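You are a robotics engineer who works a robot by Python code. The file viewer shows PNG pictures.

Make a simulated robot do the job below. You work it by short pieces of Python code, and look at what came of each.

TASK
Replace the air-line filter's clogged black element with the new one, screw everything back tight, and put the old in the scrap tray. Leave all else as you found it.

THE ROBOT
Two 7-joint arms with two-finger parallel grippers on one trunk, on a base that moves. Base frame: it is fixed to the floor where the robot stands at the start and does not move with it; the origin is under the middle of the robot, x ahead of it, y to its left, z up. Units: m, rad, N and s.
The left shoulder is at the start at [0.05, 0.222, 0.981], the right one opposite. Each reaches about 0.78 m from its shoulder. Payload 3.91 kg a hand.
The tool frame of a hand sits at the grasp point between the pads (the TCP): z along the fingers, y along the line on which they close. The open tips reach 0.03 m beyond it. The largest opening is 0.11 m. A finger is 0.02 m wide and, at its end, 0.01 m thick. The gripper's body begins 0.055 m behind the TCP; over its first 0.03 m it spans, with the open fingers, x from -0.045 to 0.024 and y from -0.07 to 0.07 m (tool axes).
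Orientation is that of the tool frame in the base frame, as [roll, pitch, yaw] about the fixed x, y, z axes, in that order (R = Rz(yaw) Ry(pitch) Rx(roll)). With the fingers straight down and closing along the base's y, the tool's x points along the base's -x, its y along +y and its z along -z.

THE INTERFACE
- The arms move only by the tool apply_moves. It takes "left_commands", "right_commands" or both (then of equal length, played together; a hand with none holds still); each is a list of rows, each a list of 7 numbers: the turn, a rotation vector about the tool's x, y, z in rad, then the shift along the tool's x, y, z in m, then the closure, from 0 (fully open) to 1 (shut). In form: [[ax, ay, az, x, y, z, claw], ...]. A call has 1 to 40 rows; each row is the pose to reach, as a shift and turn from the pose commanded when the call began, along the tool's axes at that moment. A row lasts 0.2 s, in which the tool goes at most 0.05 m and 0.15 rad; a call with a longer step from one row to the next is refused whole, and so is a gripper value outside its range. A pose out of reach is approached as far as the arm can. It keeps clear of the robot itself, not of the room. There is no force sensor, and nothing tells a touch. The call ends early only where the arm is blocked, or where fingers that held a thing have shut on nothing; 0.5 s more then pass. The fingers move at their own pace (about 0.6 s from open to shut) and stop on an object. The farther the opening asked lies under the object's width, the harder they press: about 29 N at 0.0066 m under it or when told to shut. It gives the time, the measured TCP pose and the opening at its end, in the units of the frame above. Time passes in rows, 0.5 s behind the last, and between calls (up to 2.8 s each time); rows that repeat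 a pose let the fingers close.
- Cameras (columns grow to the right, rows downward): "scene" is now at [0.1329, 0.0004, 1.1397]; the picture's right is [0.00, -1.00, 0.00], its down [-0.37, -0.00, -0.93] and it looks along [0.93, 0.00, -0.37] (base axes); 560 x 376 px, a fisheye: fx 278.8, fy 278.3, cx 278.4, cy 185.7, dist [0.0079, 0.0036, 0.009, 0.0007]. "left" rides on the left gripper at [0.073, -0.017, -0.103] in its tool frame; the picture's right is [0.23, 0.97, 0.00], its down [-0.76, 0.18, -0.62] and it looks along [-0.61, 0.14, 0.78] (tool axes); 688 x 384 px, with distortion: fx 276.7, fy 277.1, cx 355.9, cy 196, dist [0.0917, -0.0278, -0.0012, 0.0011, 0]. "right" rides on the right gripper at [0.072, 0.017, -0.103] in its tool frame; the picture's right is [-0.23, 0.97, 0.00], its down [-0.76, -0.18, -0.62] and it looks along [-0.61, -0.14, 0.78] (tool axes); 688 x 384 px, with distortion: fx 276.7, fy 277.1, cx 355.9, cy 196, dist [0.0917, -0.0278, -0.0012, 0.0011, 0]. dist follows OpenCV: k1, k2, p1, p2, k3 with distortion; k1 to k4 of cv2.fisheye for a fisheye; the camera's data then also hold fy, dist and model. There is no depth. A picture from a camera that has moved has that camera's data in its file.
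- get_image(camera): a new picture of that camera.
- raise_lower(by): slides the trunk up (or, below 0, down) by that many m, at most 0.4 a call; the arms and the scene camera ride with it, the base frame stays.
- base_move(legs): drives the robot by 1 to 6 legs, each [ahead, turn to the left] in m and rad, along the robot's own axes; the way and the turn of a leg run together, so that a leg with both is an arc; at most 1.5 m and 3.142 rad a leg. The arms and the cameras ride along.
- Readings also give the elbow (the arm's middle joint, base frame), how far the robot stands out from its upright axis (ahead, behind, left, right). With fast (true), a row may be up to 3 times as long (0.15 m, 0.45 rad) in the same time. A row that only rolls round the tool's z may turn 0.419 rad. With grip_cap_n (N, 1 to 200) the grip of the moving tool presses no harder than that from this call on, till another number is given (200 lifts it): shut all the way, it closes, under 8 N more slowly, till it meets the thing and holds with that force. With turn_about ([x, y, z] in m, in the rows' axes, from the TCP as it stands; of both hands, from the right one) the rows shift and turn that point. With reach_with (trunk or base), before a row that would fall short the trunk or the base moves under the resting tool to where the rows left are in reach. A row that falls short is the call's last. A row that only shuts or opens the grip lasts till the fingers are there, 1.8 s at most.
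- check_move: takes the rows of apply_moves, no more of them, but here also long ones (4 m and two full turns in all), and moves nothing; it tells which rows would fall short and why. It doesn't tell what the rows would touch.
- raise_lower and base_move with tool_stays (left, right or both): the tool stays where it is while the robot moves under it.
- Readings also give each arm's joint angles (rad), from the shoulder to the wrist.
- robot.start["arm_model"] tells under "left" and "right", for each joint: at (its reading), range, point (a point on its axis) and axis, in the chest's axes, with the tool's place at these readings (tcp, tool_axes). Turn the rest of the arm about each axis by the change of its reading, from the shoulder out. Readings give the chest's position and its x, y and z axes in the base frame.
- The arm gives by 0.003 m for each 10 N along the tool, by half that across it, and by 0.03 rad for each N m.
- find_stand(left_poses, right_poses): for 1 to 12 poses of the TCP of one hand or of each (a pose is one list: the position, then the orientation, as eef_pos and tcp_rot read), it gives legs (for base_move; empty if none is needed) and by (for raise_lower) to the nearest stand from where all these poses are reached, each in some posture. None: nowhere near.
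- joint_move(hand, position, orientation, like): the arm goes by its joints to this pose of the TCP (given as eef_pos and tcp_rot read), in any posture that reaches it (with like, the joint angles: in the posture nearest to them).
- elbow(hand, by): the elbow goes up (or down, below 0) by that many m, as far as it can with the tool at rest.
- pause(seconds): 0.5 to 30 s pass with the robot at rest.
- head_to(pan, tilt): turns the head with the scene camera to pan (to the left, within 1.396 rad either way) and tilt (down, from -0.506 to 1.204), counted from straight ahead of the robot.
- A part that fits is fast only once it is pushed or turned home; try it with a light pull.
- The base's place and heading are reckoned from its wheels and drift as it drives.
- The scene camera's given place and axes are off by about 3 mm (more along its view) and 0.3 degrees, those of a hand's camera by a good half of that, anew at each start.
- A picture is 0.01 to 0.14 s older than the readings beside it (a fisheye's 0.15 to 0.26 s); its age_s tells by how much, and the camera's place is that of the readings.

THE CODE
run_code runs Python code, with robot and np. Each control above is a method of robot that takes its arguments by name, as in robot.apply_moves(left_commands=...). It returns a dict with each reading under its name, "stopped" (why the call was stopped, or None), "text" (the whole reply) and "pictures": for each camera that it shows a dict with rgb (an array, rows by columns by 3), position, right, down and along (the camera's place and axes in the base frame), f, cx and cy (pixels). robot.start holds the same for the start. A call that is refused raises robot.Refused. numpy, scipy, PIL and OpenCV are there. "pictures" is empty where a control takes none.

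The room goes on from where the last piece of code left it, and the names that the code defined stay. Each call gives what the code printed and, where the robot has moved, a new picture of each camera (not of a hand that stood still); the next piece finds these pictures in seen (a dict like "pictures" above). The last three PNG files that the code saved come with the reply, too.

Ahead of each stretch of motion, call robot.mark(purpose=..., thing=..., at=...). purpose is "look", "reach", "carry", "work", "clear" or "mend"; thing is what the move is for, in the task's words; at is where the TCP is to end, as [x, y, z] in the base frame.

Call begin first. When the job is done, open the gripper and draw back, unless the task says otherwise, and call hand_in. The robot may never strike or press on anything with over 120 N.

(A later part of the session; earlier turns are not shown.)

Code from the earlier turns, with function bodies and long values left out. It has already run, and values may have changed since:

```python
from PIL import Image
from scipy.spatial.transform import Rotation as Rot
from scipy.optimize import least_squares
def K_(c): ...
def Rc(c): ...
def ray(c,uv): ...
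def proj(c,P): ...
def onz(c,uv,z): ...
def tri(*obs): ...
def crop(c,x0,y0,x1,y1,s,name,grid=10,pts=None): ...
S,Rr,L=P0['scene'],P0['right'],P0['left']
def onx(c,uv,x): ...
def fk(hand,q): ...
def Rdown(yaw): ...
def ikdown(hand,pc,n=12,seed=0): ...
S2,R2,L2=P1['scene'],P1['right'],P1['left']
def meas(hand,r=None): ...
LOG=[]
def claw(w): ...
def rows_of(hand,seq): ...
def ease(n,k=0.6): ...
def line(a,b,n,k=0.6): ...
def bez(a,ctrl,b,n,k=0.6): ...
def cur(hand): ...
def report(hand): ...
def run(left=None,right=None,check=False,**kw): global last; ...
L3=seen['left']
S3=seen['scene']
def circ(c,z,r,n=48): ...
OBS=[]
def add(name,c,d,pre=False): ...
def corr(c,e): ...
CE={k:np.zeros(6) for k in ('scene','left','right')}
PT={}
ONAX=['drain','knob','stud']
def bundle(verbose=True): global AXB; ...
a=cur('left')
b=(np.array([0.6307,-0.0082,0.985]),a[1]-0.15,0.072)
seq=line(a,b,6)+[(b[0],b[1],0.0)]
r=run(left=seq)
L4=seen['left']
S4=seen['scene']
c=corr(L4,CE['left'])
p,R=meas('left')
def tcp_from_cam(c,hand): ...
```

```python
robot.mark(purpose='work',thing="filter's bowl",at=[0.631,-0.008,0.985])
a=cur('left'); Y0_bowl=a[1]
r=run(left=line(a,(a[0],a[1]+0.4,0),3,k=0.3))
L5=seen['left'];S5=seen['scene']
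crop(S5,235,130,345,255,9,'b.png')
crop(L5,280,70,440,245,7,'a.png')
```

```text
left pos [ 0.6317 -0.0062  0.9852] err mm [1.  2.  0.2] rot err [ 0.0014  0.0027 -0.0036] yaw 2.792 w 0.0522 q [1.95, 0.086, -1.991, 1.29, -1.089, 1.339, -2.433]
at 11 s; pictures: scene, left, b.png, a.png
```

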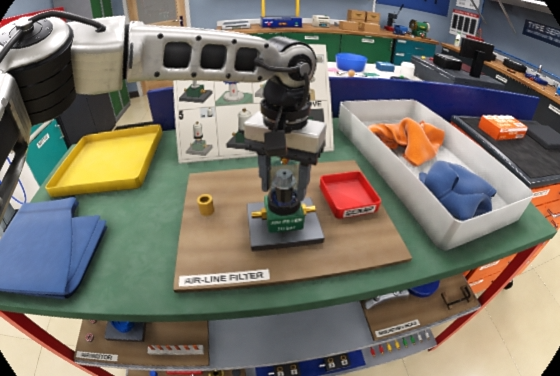

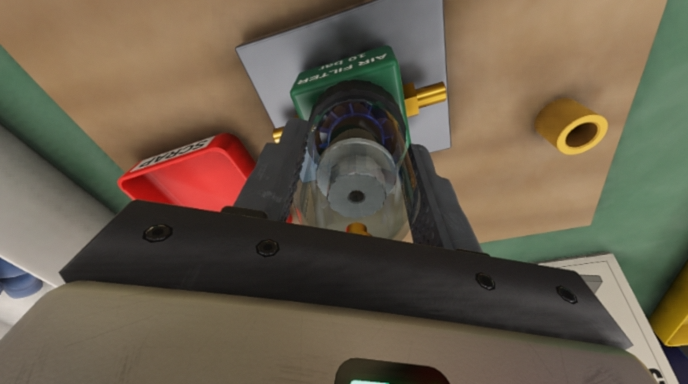

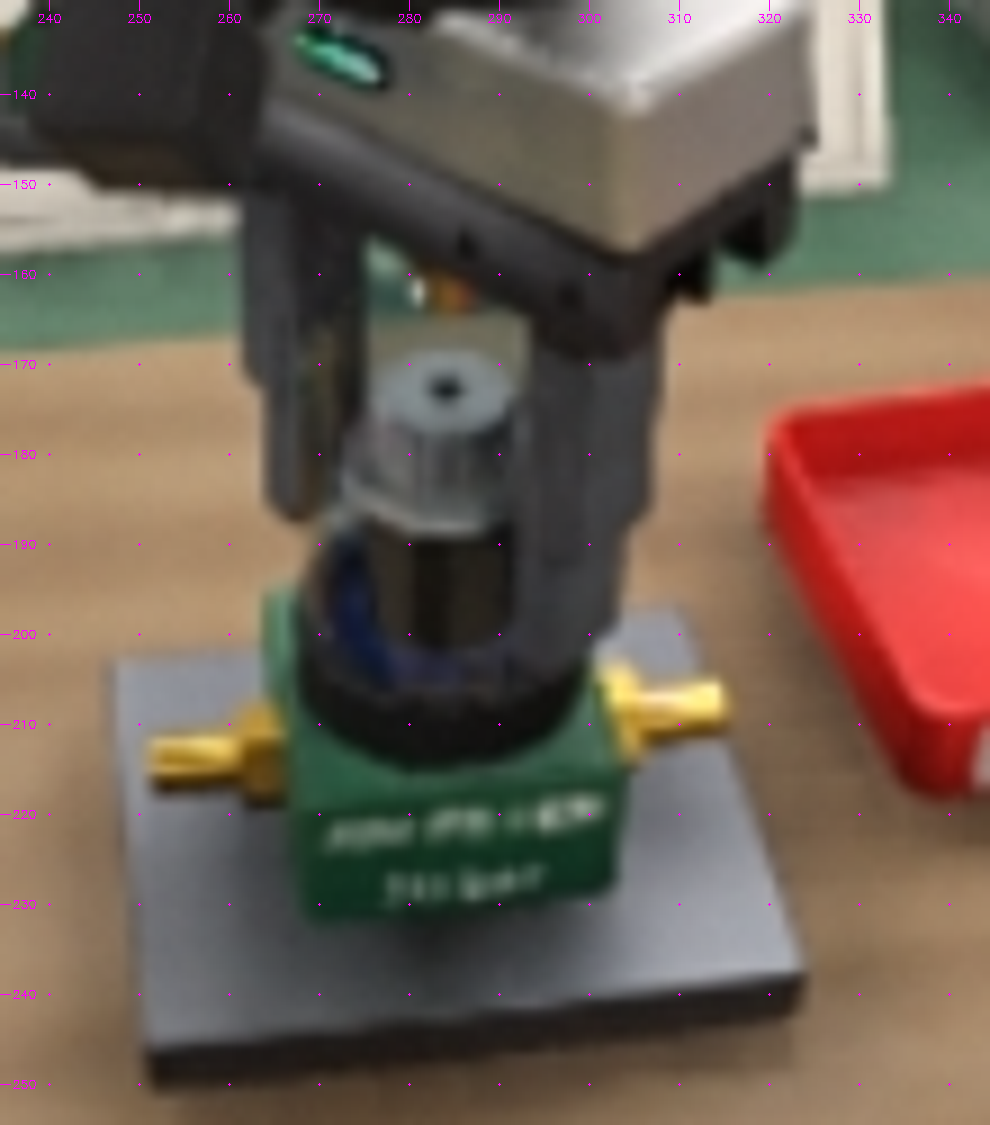

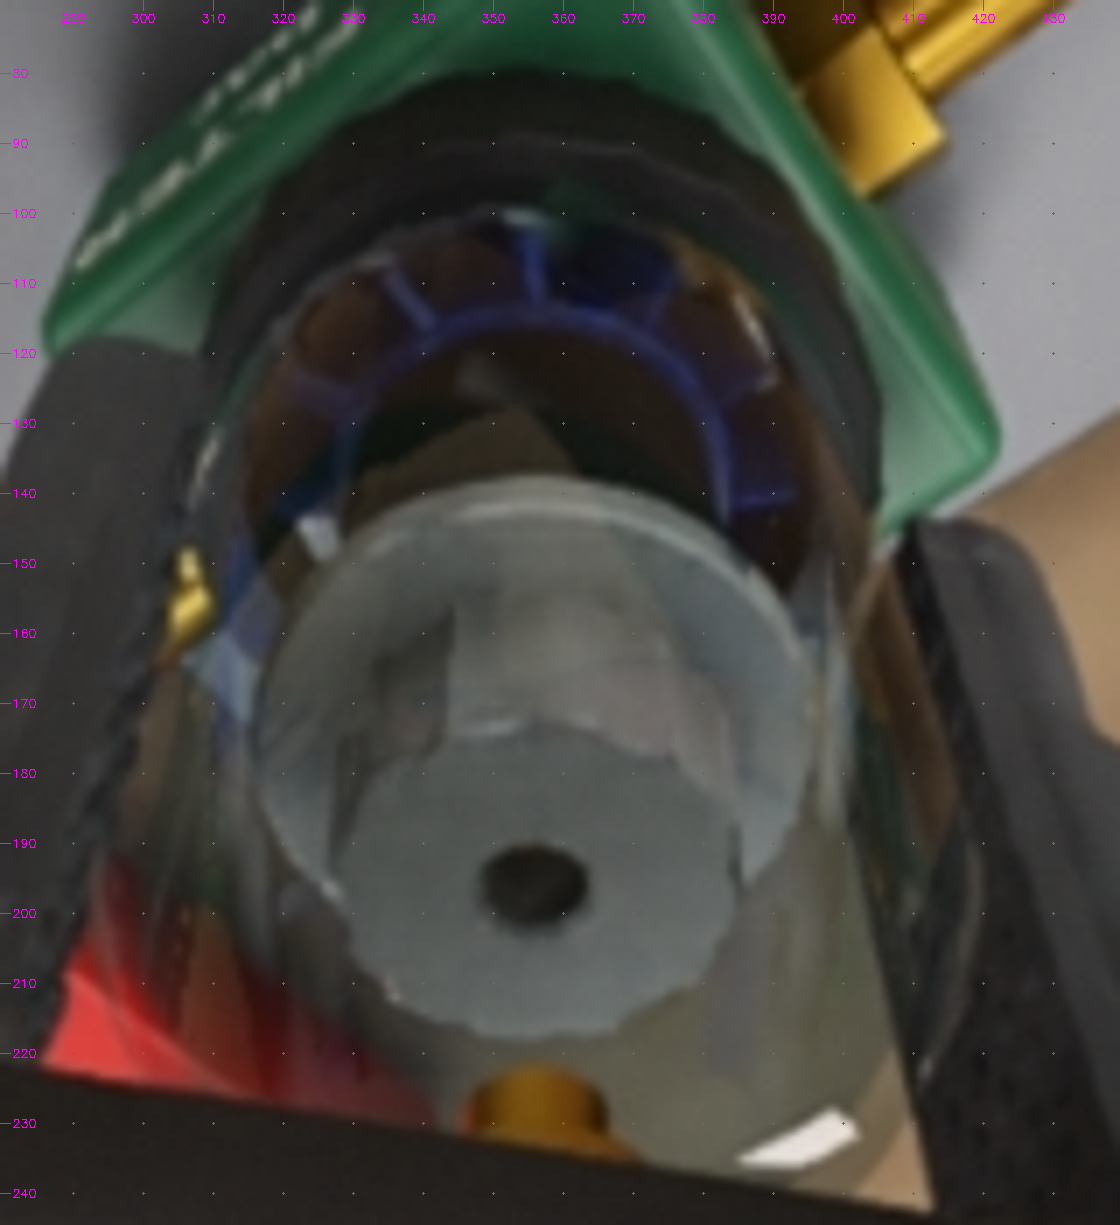

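```python
L5=seen['left'];S5=seen['scene']
def snap(n): return robot.get_image(camera=n)['pictures'][n]
def bright(c,g=0.6):
    d=dict(c); d['rgb']=(255*(c['rgb']/255.)**g).astype(np.uint8); return d
def side(cs,box,s,name,**kw):
    ims=[]
    for c in cs:
        crop(c,*box,s,'_t.bmp',**kw); ims.append(np.array(Image.open('_t.bmp')))
    Image.fromarray(np.hstack(ims)).save(name)
a=cur('left'); b=(a[0]+[0,0.0007,0.002],a[1]+5.2,0)
try:
    r=run(left=line(a,b,15,k=0.3))
except robot.Refused as e:
    print('refused',e)
    r=run(left=line(a,(a[0],b[1],0),15,k=0.3))
print(r['text'], r['pictures'].keys())
L6=snap('left');S6=snap('scene')
side([bright(x) for x in (L4,L5,L6)],(295,70,415,245),5,'a.png')
side([S4,S6],(245,150,325,240),9,'b.png')
```

```text
left pos [ 0.6325 -0.0068  0.9868] err mm [ 1.8  0.7 -0.2] rot err [ 0.0035 -0.0031  0.0066] yaw 7.992 w 0.0522 q [2.149, -0.038, -2.313, 1.295, -0.728, 1.148, 2.625]
time: 14.2
left_eef_pos: [0.6325, -0.0068, 0.9868]
left_tcp_rot: [3.138, -0.003, 1.715]
left_grip_width: 0.0522
left_joint angles: [2.149, -0.038, -2.313, 1.295, -0.728, 1.148, 2.625]
left_elbow: [0.4555, 0.1943, 1.282]
right_eef_pos: [0.4758, -0.1029, 1.3463]
right_tcp_rot: [3.14, 0.0, 3.141]
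right_grip_width: 0.1098
right_joint angles: [2.77, 0.312, -1.969, 1.211, -0.515, 2.011, -2.232]
right_elbow: [0.311, -0.2971, 1.3968]
left joints allow a turn about the tool's z of: [5.76, -0.524]
trunk travel left (down, up): [-0.373, 0.109]
robot x, y, heading: [0.1475, 0.0013, -0.003]
stands out: [0.542, 0.293, 0.293, 0.37]
chest position: [0.1493, -0.0003, 1.1312]
chest axes: [[1.0, 0.0006, -0.0011], [-0.0006, 1.0, 0.0003], [0.0011, -0.0003, 1.0]]
head pan, tilt: [0.0, 0.682] dict_keys([])
at 14 s; pictures: scene, left, a.png, b.png
```

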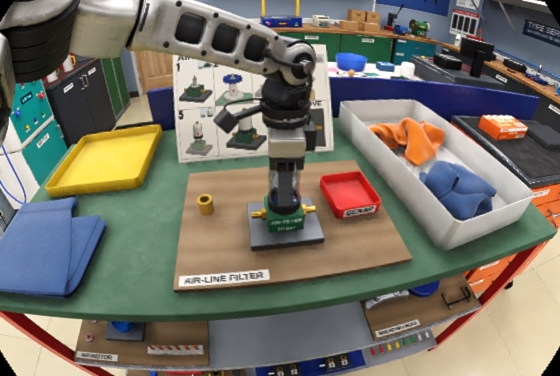

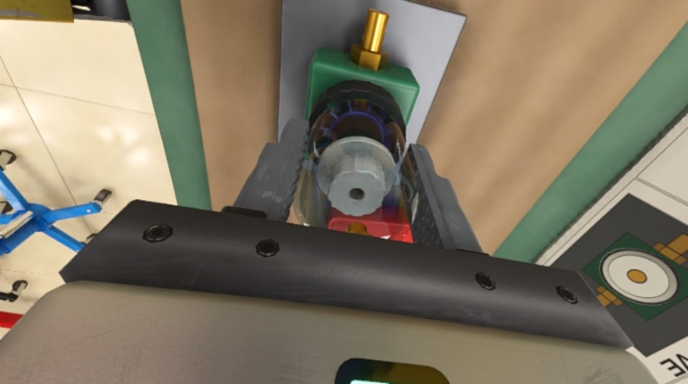

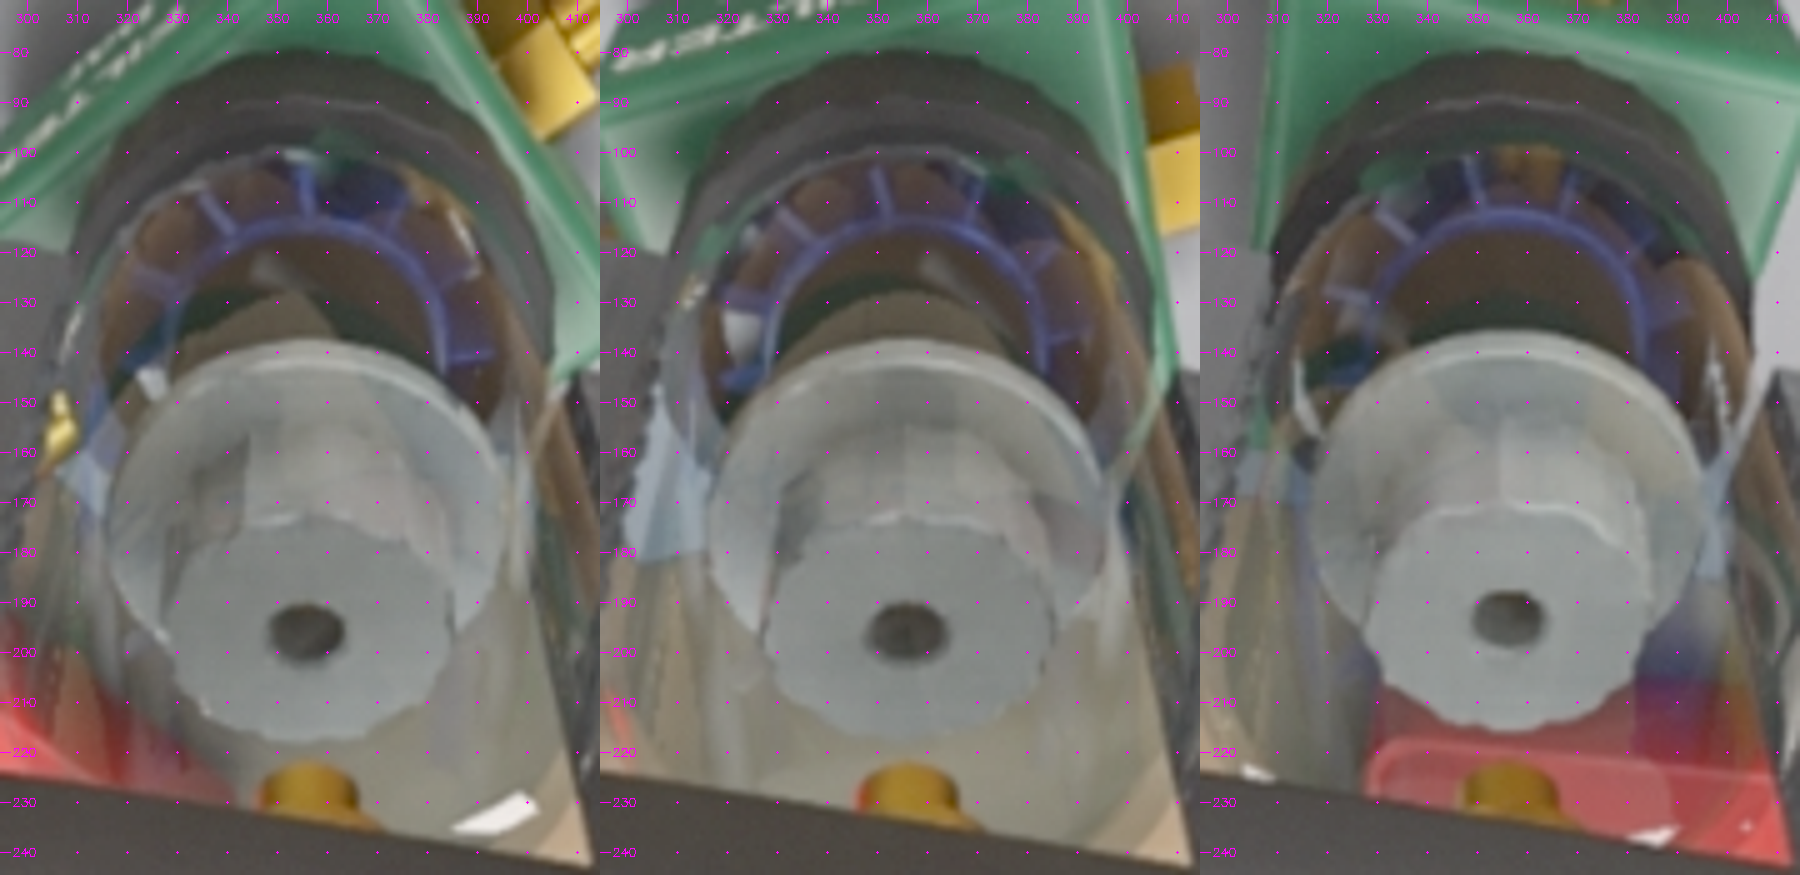

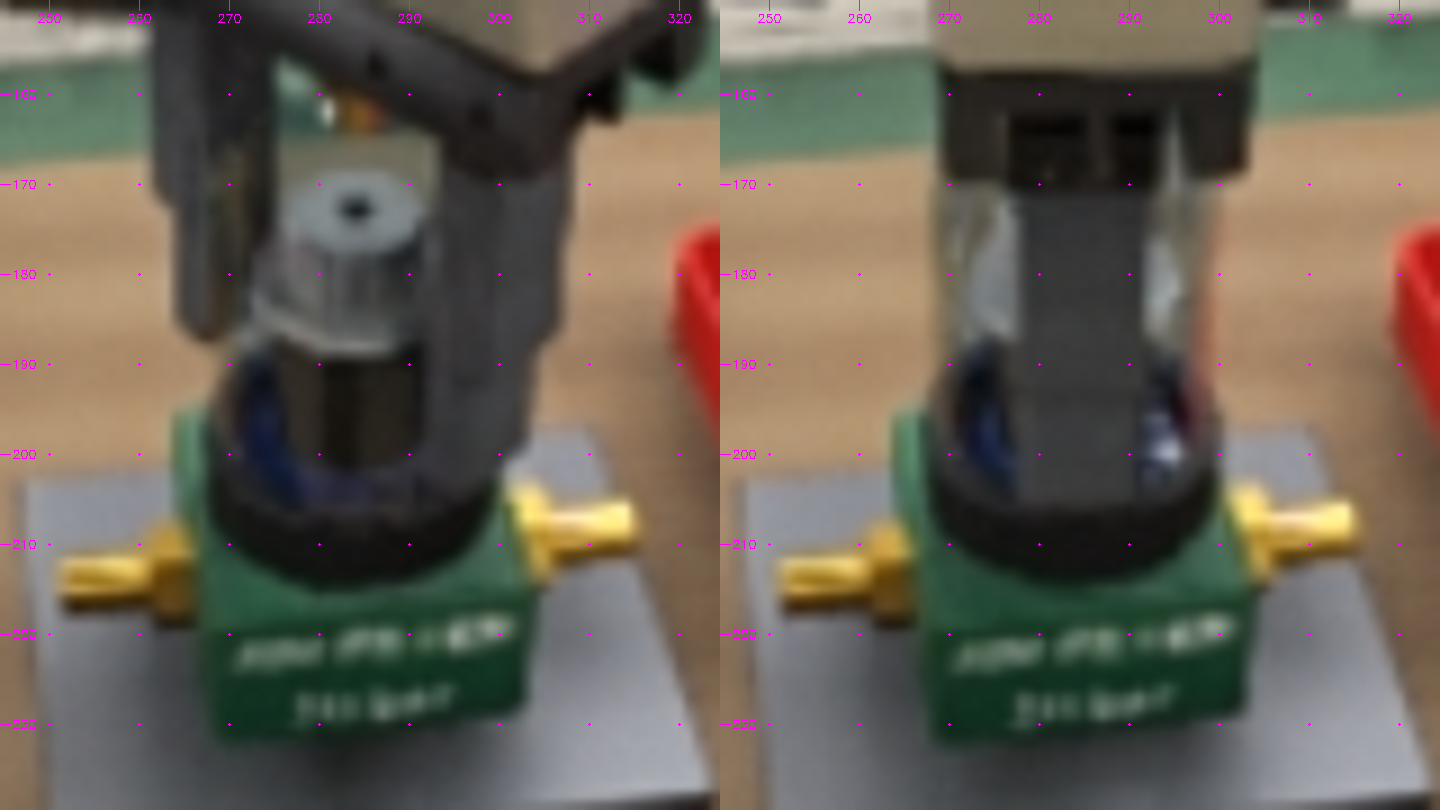

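```python
a=cur('left'); b=(a[0]+[0,0,0.003],a[1]+0.25,0)
r=run(left=line(a,b,2,k=0.3))
L7=snap('left');S7=snap('scene')
side([bright(x) for x in (L6,L7)],(295,70,415,245),6,'a.png')
```

```text
left pos [ 0.6322 -0.0069  0.9869] err mm [ 1.5  0.6 -3.1] rot err [0.0039 0.001  0.0046] yaw 8.242 w 0.0522 q [2.171, -0.061, -2.353, 1.293, -0.674, 1.129, 2.847]
at 15 s; pictures: scene, left, a.png
```

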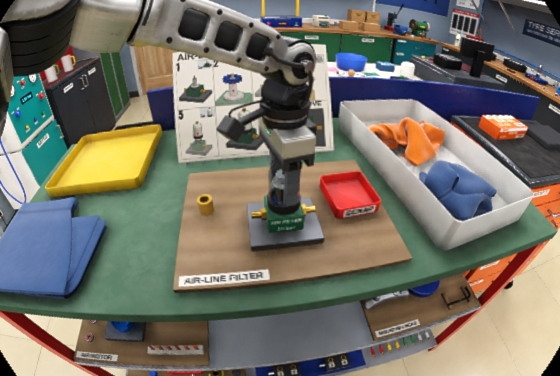

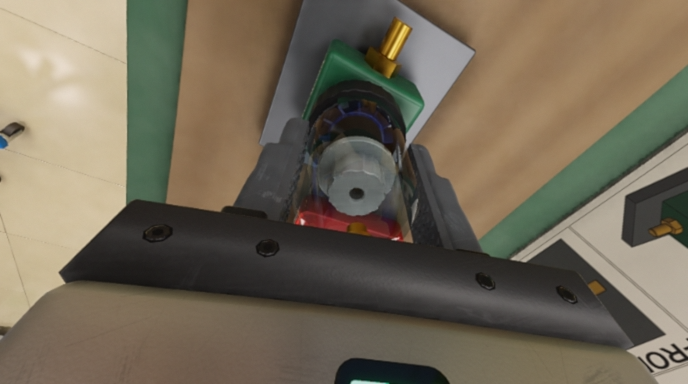

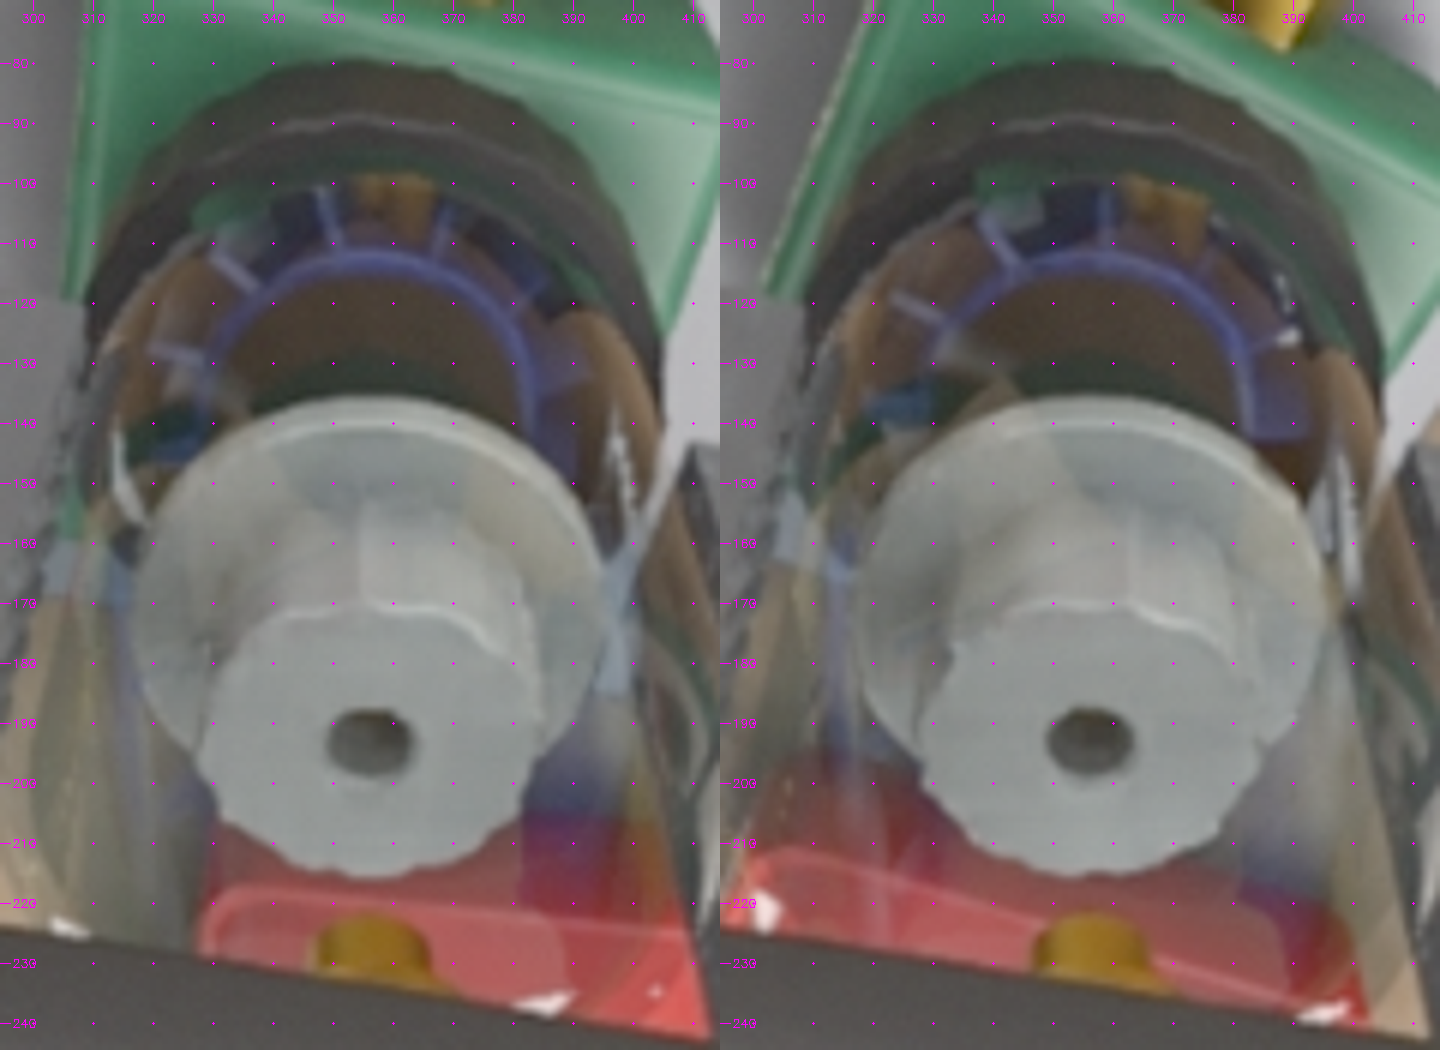

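```python
bowl_turn=5.85
def stroke(hand,z0,yaw0,yaw1,z1,wopen,n=16,xy=None):
    a=cur(hand); xy=a[0][:2] if xy is None else xy
    p0=np.r_[xy,z0]; p1=np.r_[xy,z1]
    nb=int(np.ceil(abs(yaw0-a[1])/0.37)); nf=int(np.ceil(abs(yaw1-yaw0)/0.37))
    seq=[(p0,a[1],wopen)]+[(p0,a[1],wopen)]+line((p0,a[1],wopen),(p0,yaw0,wopen),nb,k=0.2)+[(p0,yaw0,0)]+line((p0,yaw0,0),(p1,yaw1,0),nf,k=0.2)
    seq[0]=(p0,a[1],a[2])
    if np.linalg.norm(p0-a[0])<3e-4: seq=seq[1:]
    return seq
r=run(left=stroke('left',0.9868,Y0_bowl,Y0_bowl+5.85,0.9912,0.066))
L8=snap('left');S8=snap('scene')
side([bright(x) for x in (L7,L8)],(295,70,415,245),6,'a.png')
```

```text
left pos [ 0.6309 -0.0066  0.9892] err mm [ 0.2  0.9 -2. ] rot err [0.0016 0.0013 0.0046] yaw 8.242 w 0.0523 q [2.164, -0.047, -2.332, 1.299, -0.698, 1.14, 2.861]
at 23 s; pictures: scene, a.png
```

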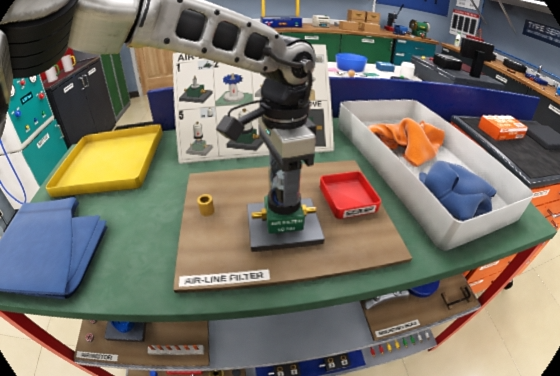

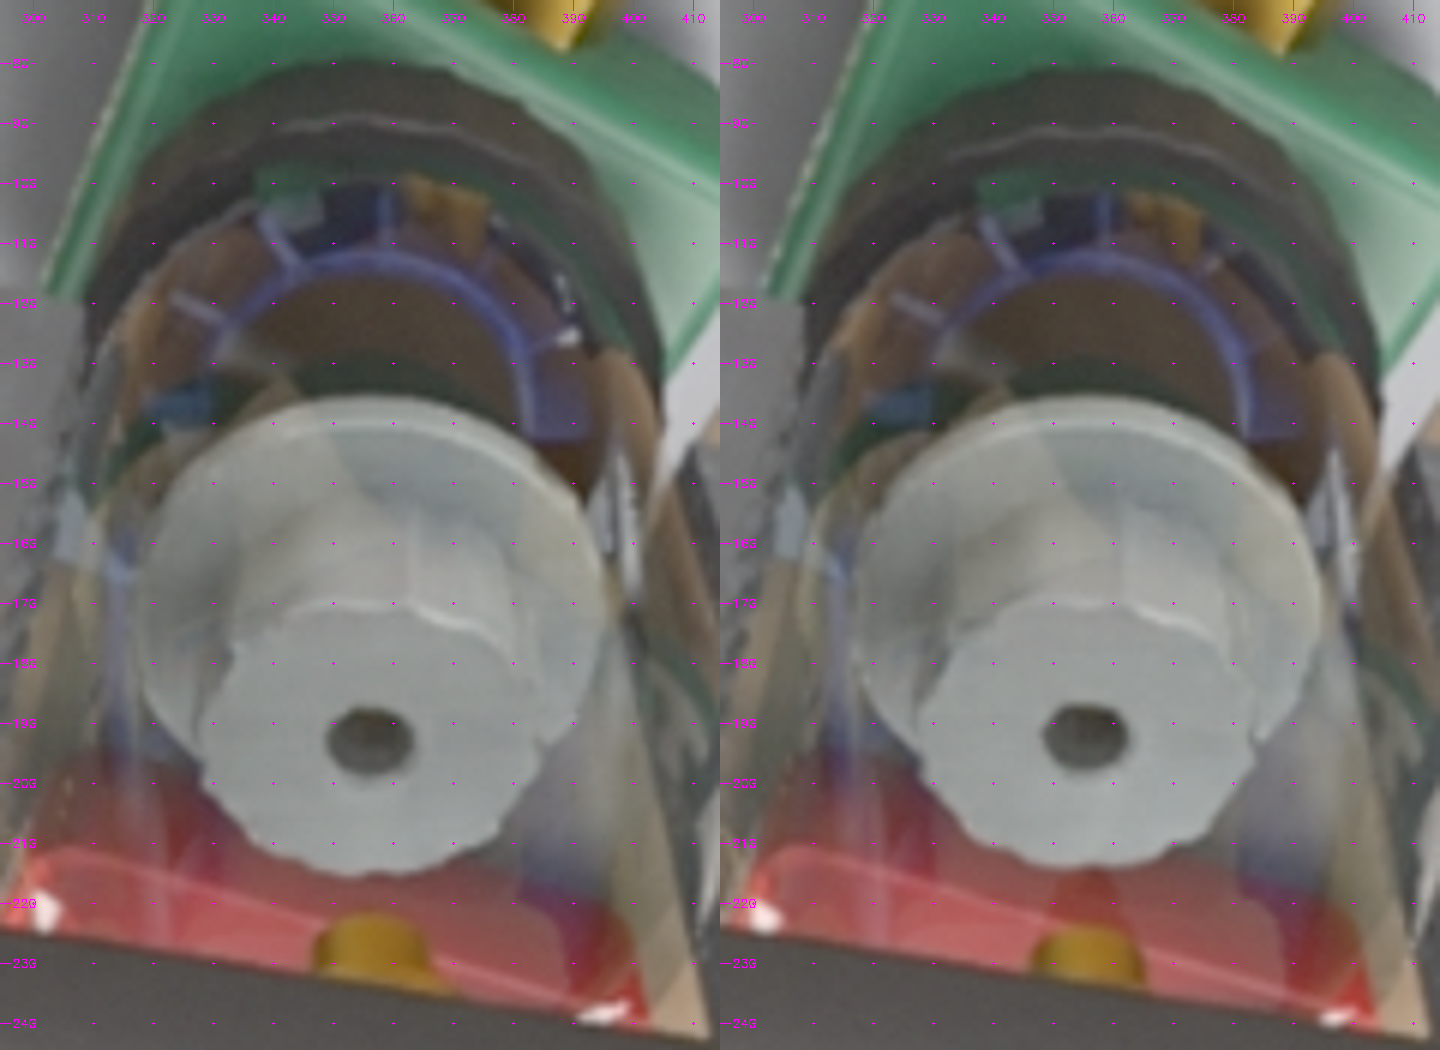

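```python
bowl_turn+=5.85
r=run(left=stroke('left',0.9888,Y0_bowl,Y0_bowl+5.85,0.9935,0.066))
L9=snap('left');S9=snap('scene')
side([bright(x) for x in (L8,L9)],(295,70,415,245),6,'a.png')
side([S8,S9],(245,150,325,240),9,'b.png')
```

```text
left pos [ 0.6304 -0.0066  0.9931] err mm [-0.3  0.9 -0.4] rot err [-0.0012  0.0002  0.0026] yaw 8.242 w 0.0523 q [2.162, -0.037, -2.316, 1.299, -0.712, 1.152, 2.864]
at 31 s; pictures: scene, left, a.png, b.png
```

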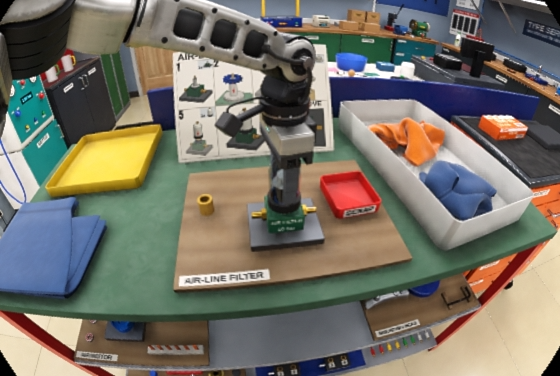

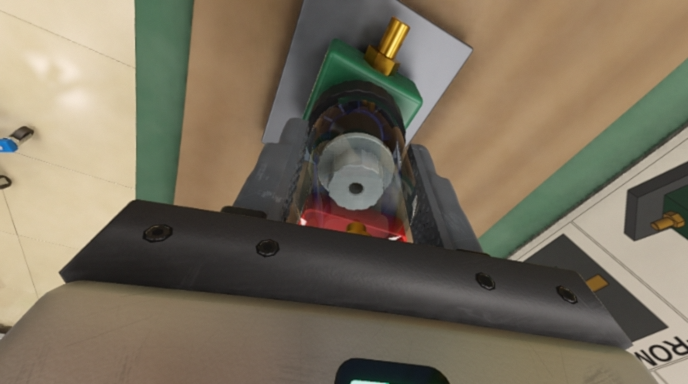

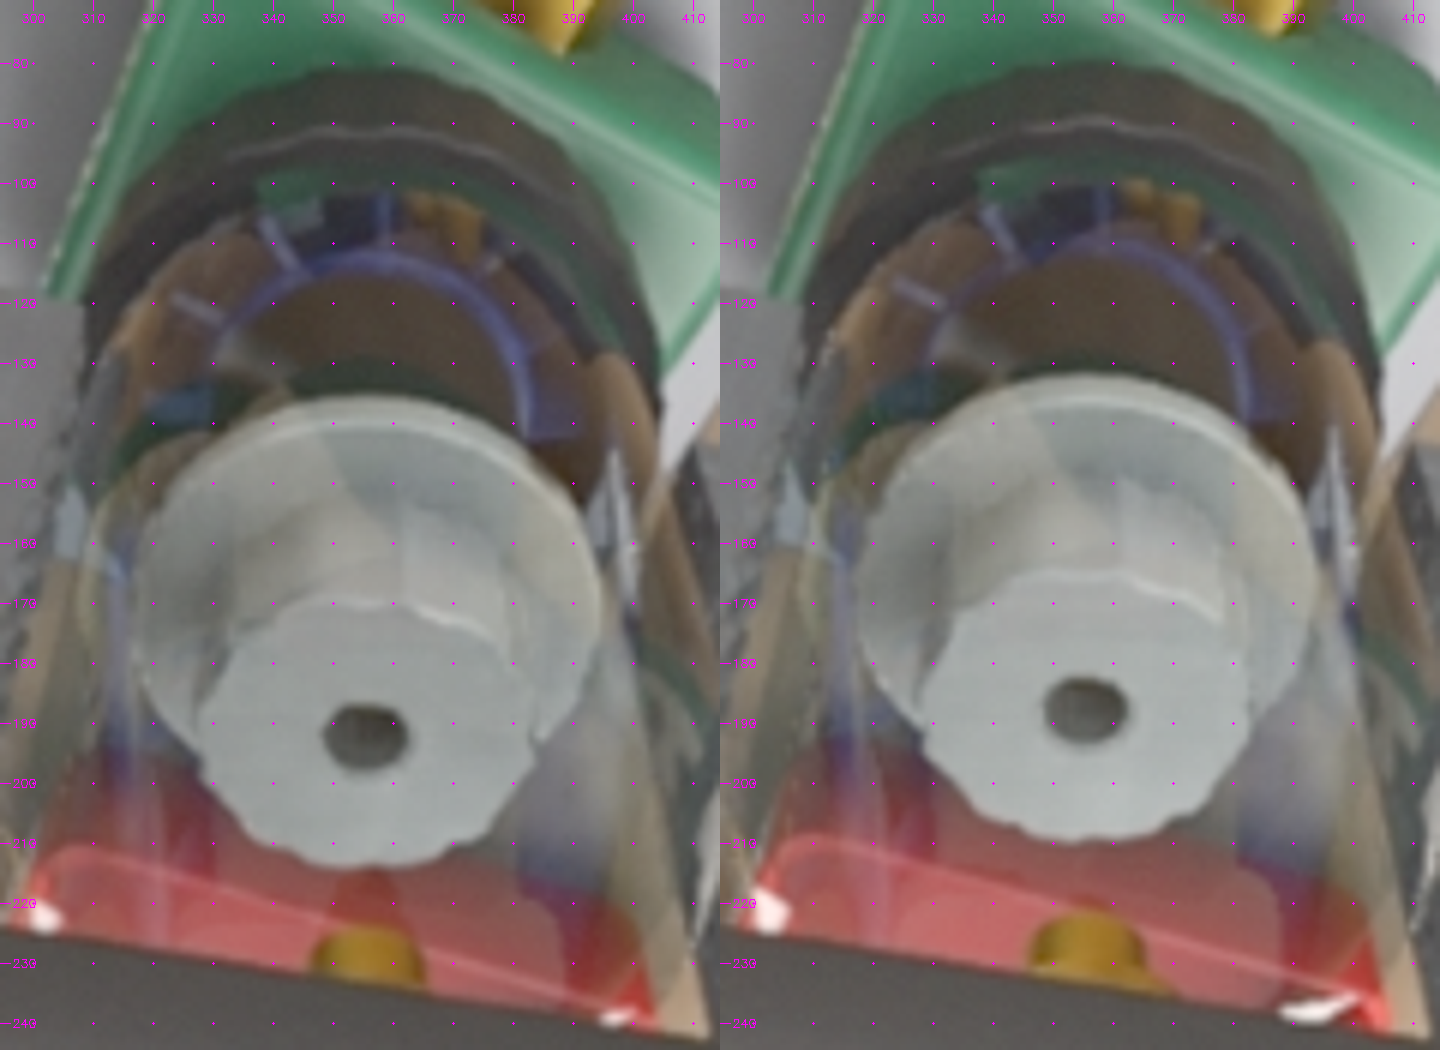

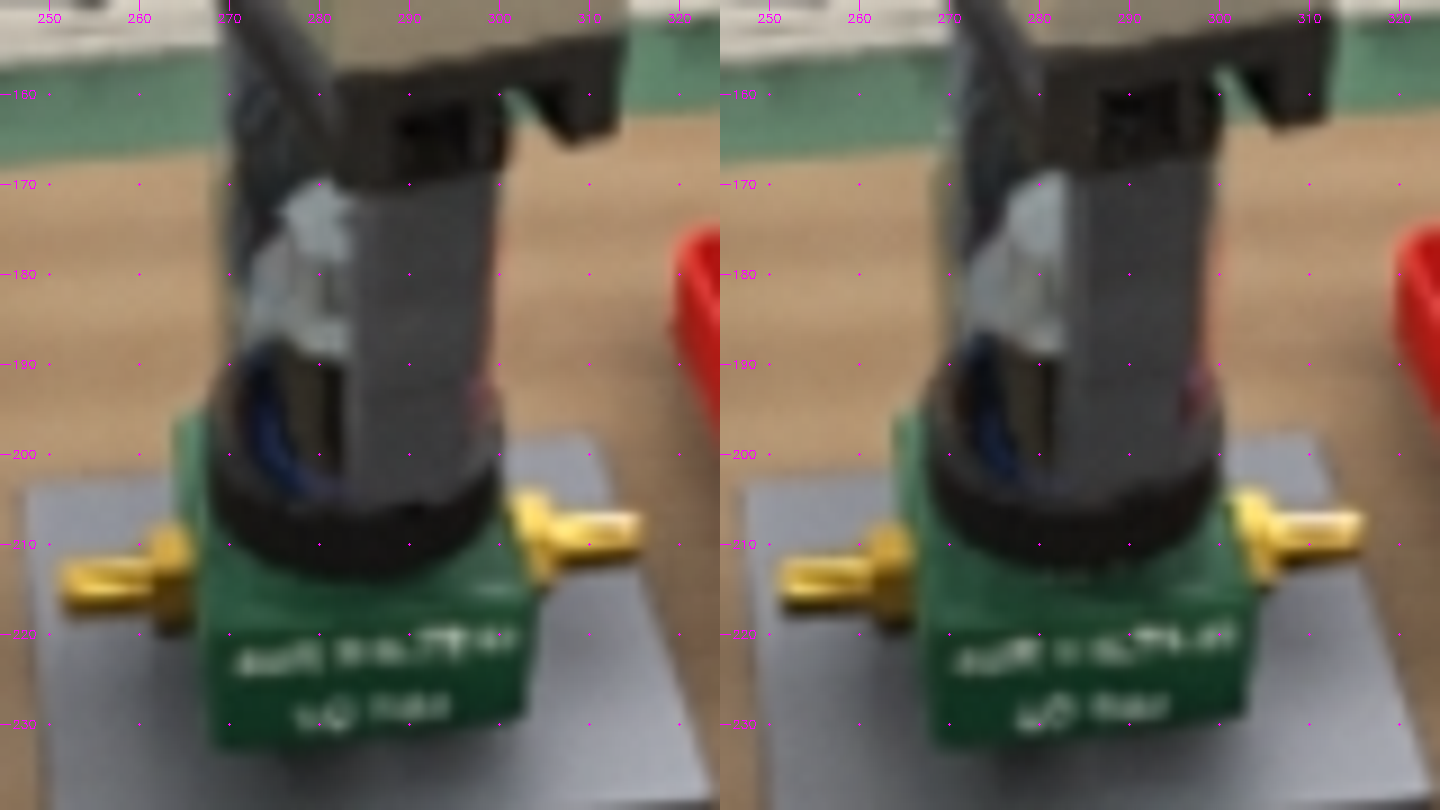

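```python
robot.mark(purpose='carry',thing="filter's bowl",at=[0.555,0.125,0.927])
a=cur('left'); BOWL_XY=a[0][:2].copy()
r=run(left=line(a,(np.r_[BOWL_XY,0.9995],a[1],0),1))
if meas('left')[0][2]>0.998:
    r=run(left=line(cur('left'),(np.r_[BOWL_XY,1.07],a[1],0),5))
L10=snap('left');S10=snap('scene')
side([bright(x) for x in (L9,L10)],(295,10,415,245),5,'a.png')
side([S9,S10],(245,110,325,240),9,'b.png')
```

```text
left pos [ 0.6304 -0.0066  0.9932] err mm [-0.3  0.9 -6.3] rot err [-0.0012  0.0002  0.0026] yaw 8.242 w 0.0523 q [2.166, -0.037, -2.314, 1.302, -0.712, 1.15, 2.868]
at 32 s; pictures: scene, a.png, b.png
```

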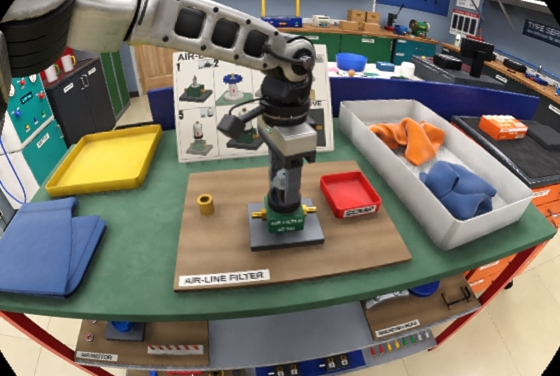

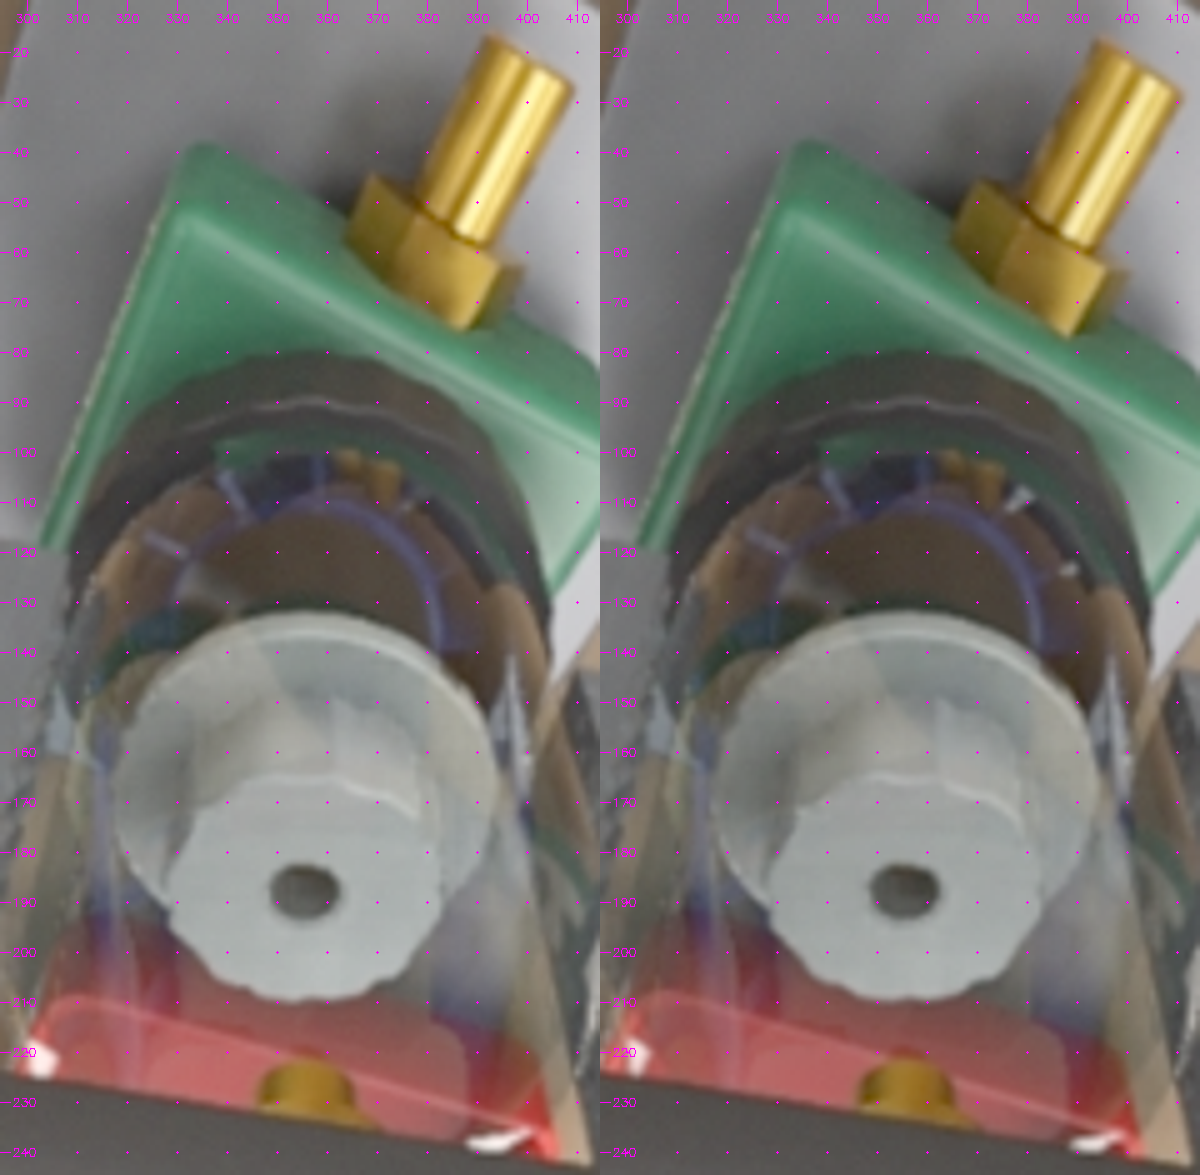

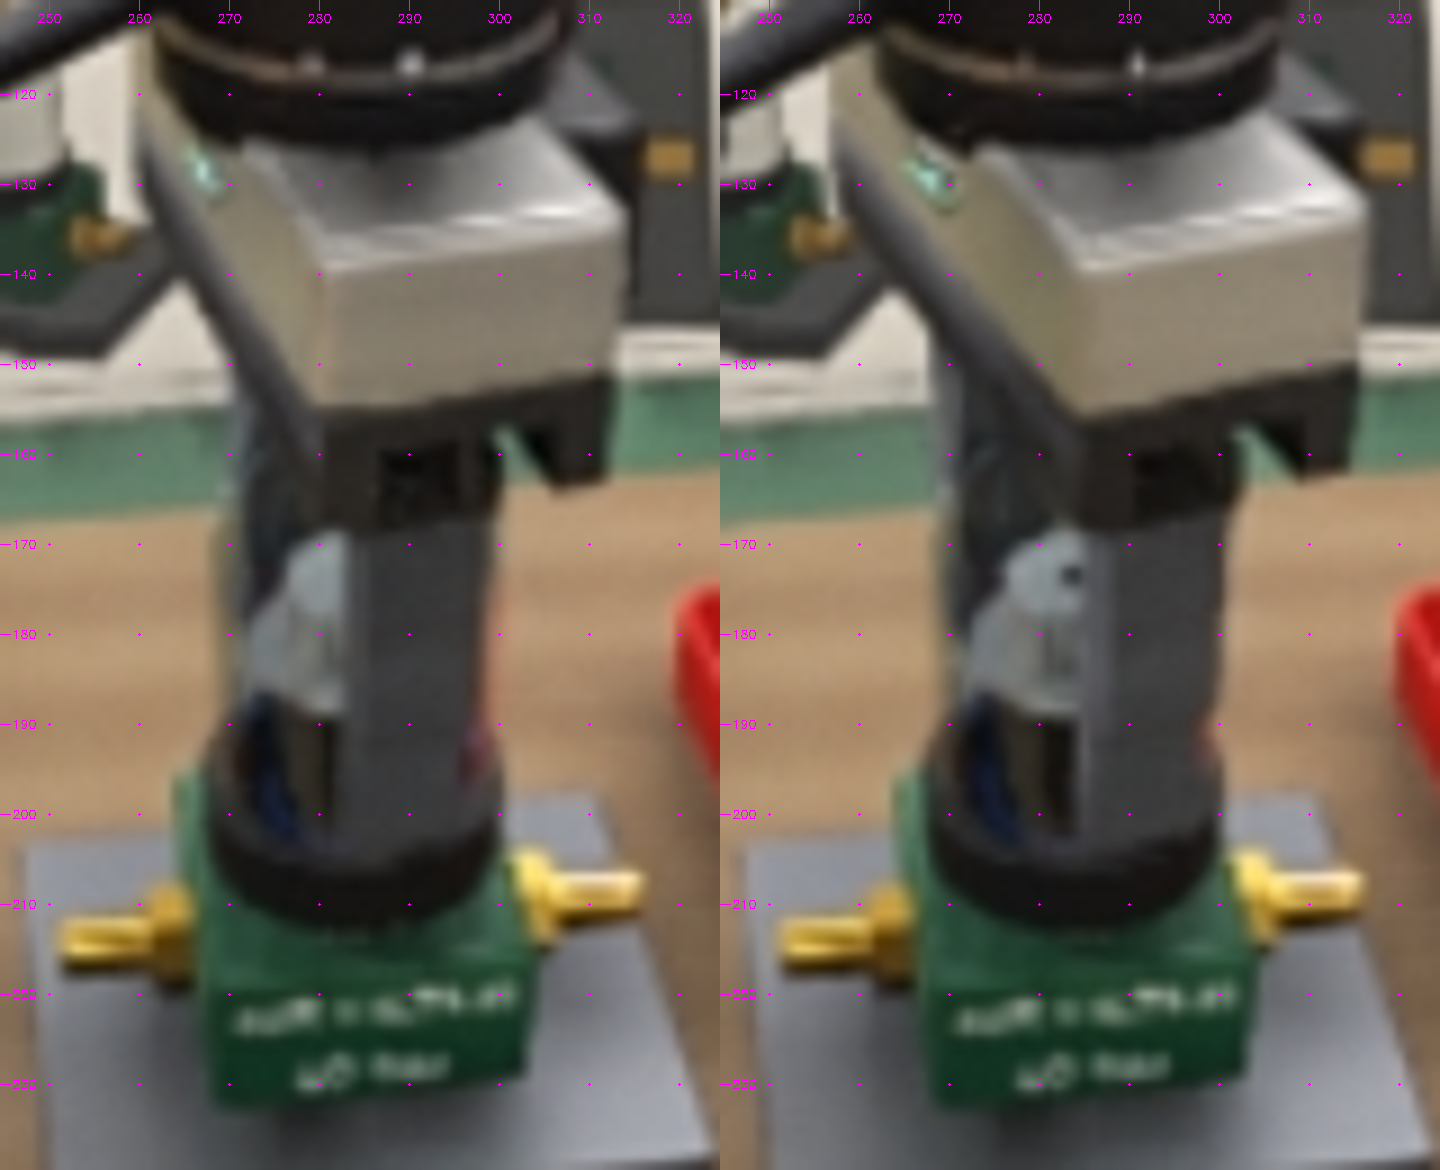

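```python
for r_ in LOG: print(fk('left',r_['left_joint angles'])[0]+[0.1485,-0.0003,1.1314], r_['left_eef_pos'], r_['chest position'], r_['right_eef_pos'])
qs=[robot.get_image(camera='left') for i in range(3)]
print(qs[0].keys()); print(qs[0]['text']); print([q['pictures']['left']['position'] for q in qs])
```

```text
[ 0.6307 -0.0089  1.0762] [0.6314, -0.0082, 1.0753] [0.149, -0.0002, 1.1314] [0.4751, -0.1029, 1.3467]
[ 0.6308 -0.0081  0.9853] [0.632, -0.0059, 0.985] [0.1489, 0.0009, 1.1317] [0.4754, -0.1026, 1.3466]
[ 0.6305 -0.0081  0.9858] [0.6317, -0.0062, 0.9852] [0.1489, 0.0007, 1.1317] [0.4754, -0.1029, 1.3466]
[ 0.6308 -0.0073  0.9877] [0.6325, -0.0068, 0.9868] [0.1493, -0.0003, 1.1312] [0.4758, -0.1029, 1.3463]
[ 0.6306 -0.008   0.9879] [0.6322, -0.0069, 0.9869] [0.1493, 0.0002, 1.1312] [0.4761, -0.1021, 1.3455]
[ 0.6294 -0.0074  0.9889] [0.6309, -0.0066, 0.9892] [0.1501, 0.0007, 1.1311] [0.475, -0.1007, 1.3456]
[ 0.6293 -0.007   0.9921] [0.6304, -0.0066, 0.9931] [0.1487, -0.0006, 1.1307] [0.4749, -0.1009, 1.3457]
[ 0.6289 -0.0079  0.9935] [0.6304, -0.0066, 0.9932] [0.1504, 0.0018, 1.1309] [0.4768, -0.1012, 1.345]
dict_keys(['stopped', 'text', 'taken', 'pictures'])
taken
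[array([0.586 , 0.055 , 1.0952]), array([0.586 , 0.055 , 1.0952]), array([0.586 , 0.055 , 1.0952])]
at 32 s; pictures: none, as the robot has not moved
```

```python
bowl_turn+=5.85
robot.mark(purpose='work',thing="filter's bowl",at=[0.631,-0.008,0.996])
r=run(left=stroke('left',0.9907,Y0_bowl,Y0_bowl+5.85,0.996,0.066,xy=np.array([0.6307,-0.0077])))
L11=snap('left');S11=snap('scene')
side([bright(x) for x in (L10,L11)],(295,10,415,245),5,'a.png')
```

```text
left pos [ 0.6307 -0.0088  0.9971] err mm [ 0.  -1.1  1.1] rot err [-0.0002  0.0005  0.0026] yaw 8.242 w 0.0524 q [2.155, -0.035, -2.295, 1.285, -0.724, 1.176, 2.871]
at 40 s; pictures: scene, left, a.png
```

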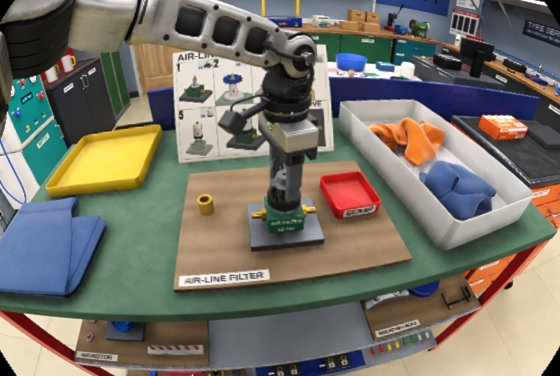

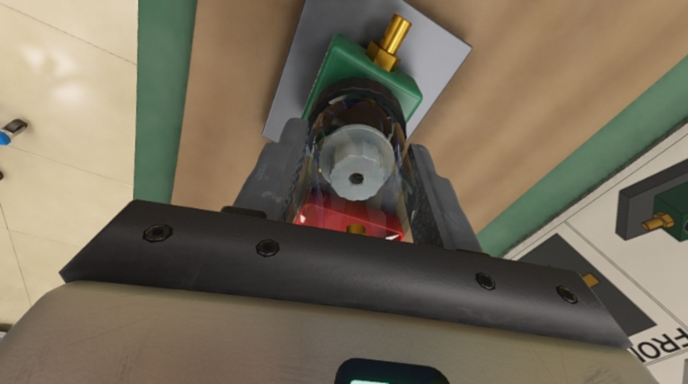

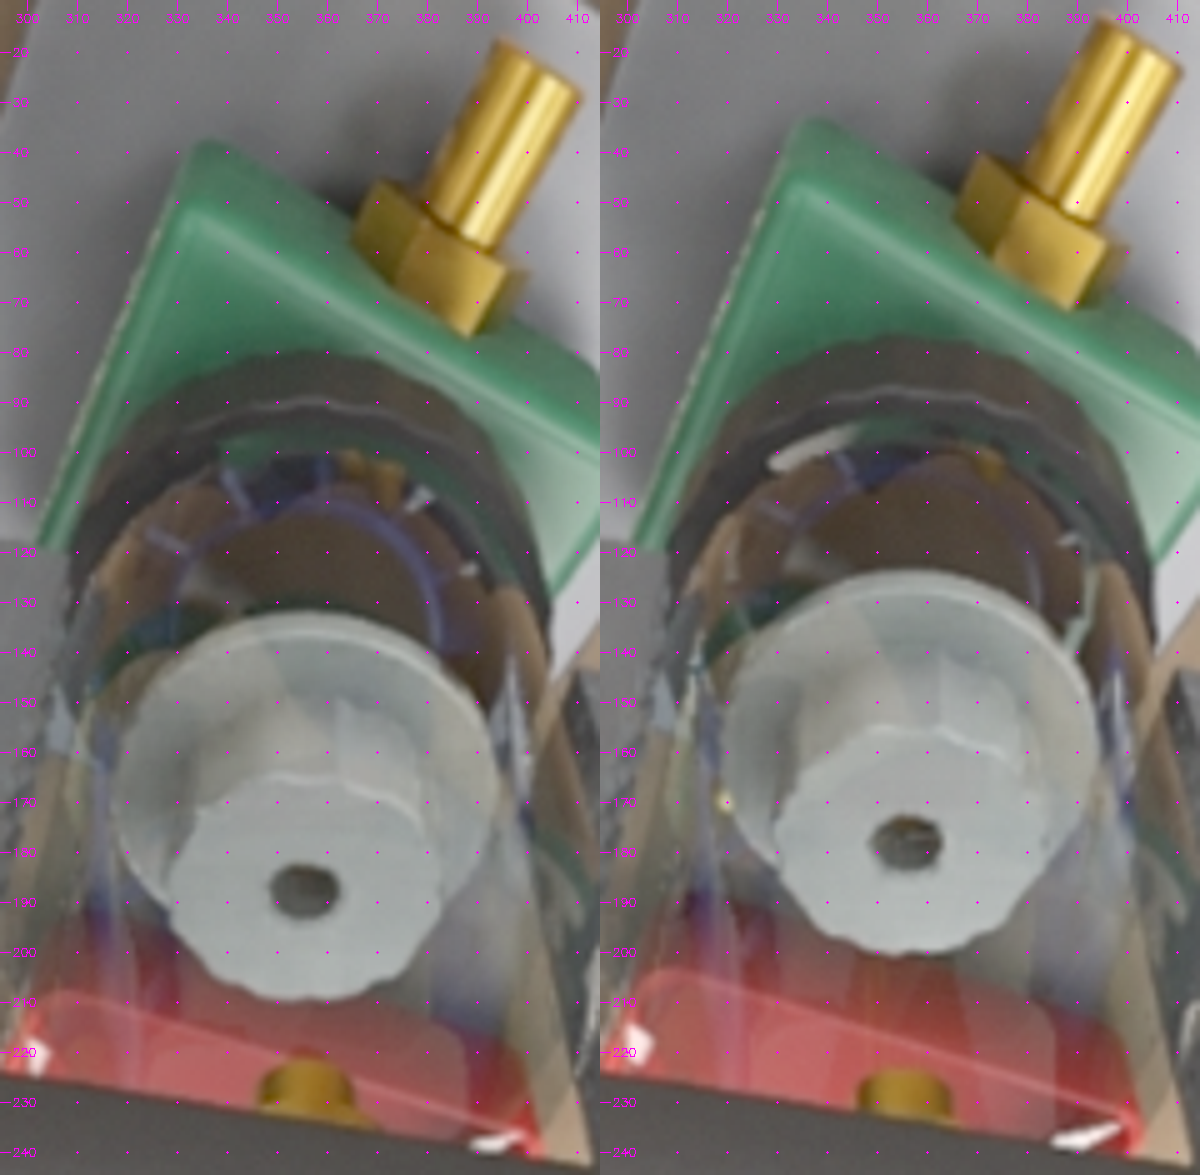

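```python
robot.mark(purpose='carry',thing="filter's bowl",at=[0.555,0.125,0.927])
a=cur('left'); BOWL_XY=a[0][:2].copy()
r=run(left=line(a,(np.r_[BOWL_XY,1.072],a[1],0),6,k=0.8))
L12=snap('left');S12=snap('scene')
side([bright(x) for x in (L11,L12)],(295,10,415,245),5,'a.png')
side([S11,S12],(245,110,325,240),9,'b.png')
```

```text
left pos [ 0.6304 -0.0078  1.0726] err mm [-0.3 -0.1  0.6] rot err [-0.0037 -0.0043 -0.0034] yaw 8.242 w 0.0524 q [2.258, -0.014, -2.227, 1.21, -0.672, 1.34, 2.827]
at 42 s; pictures: scene, left, a.png, b.png
```

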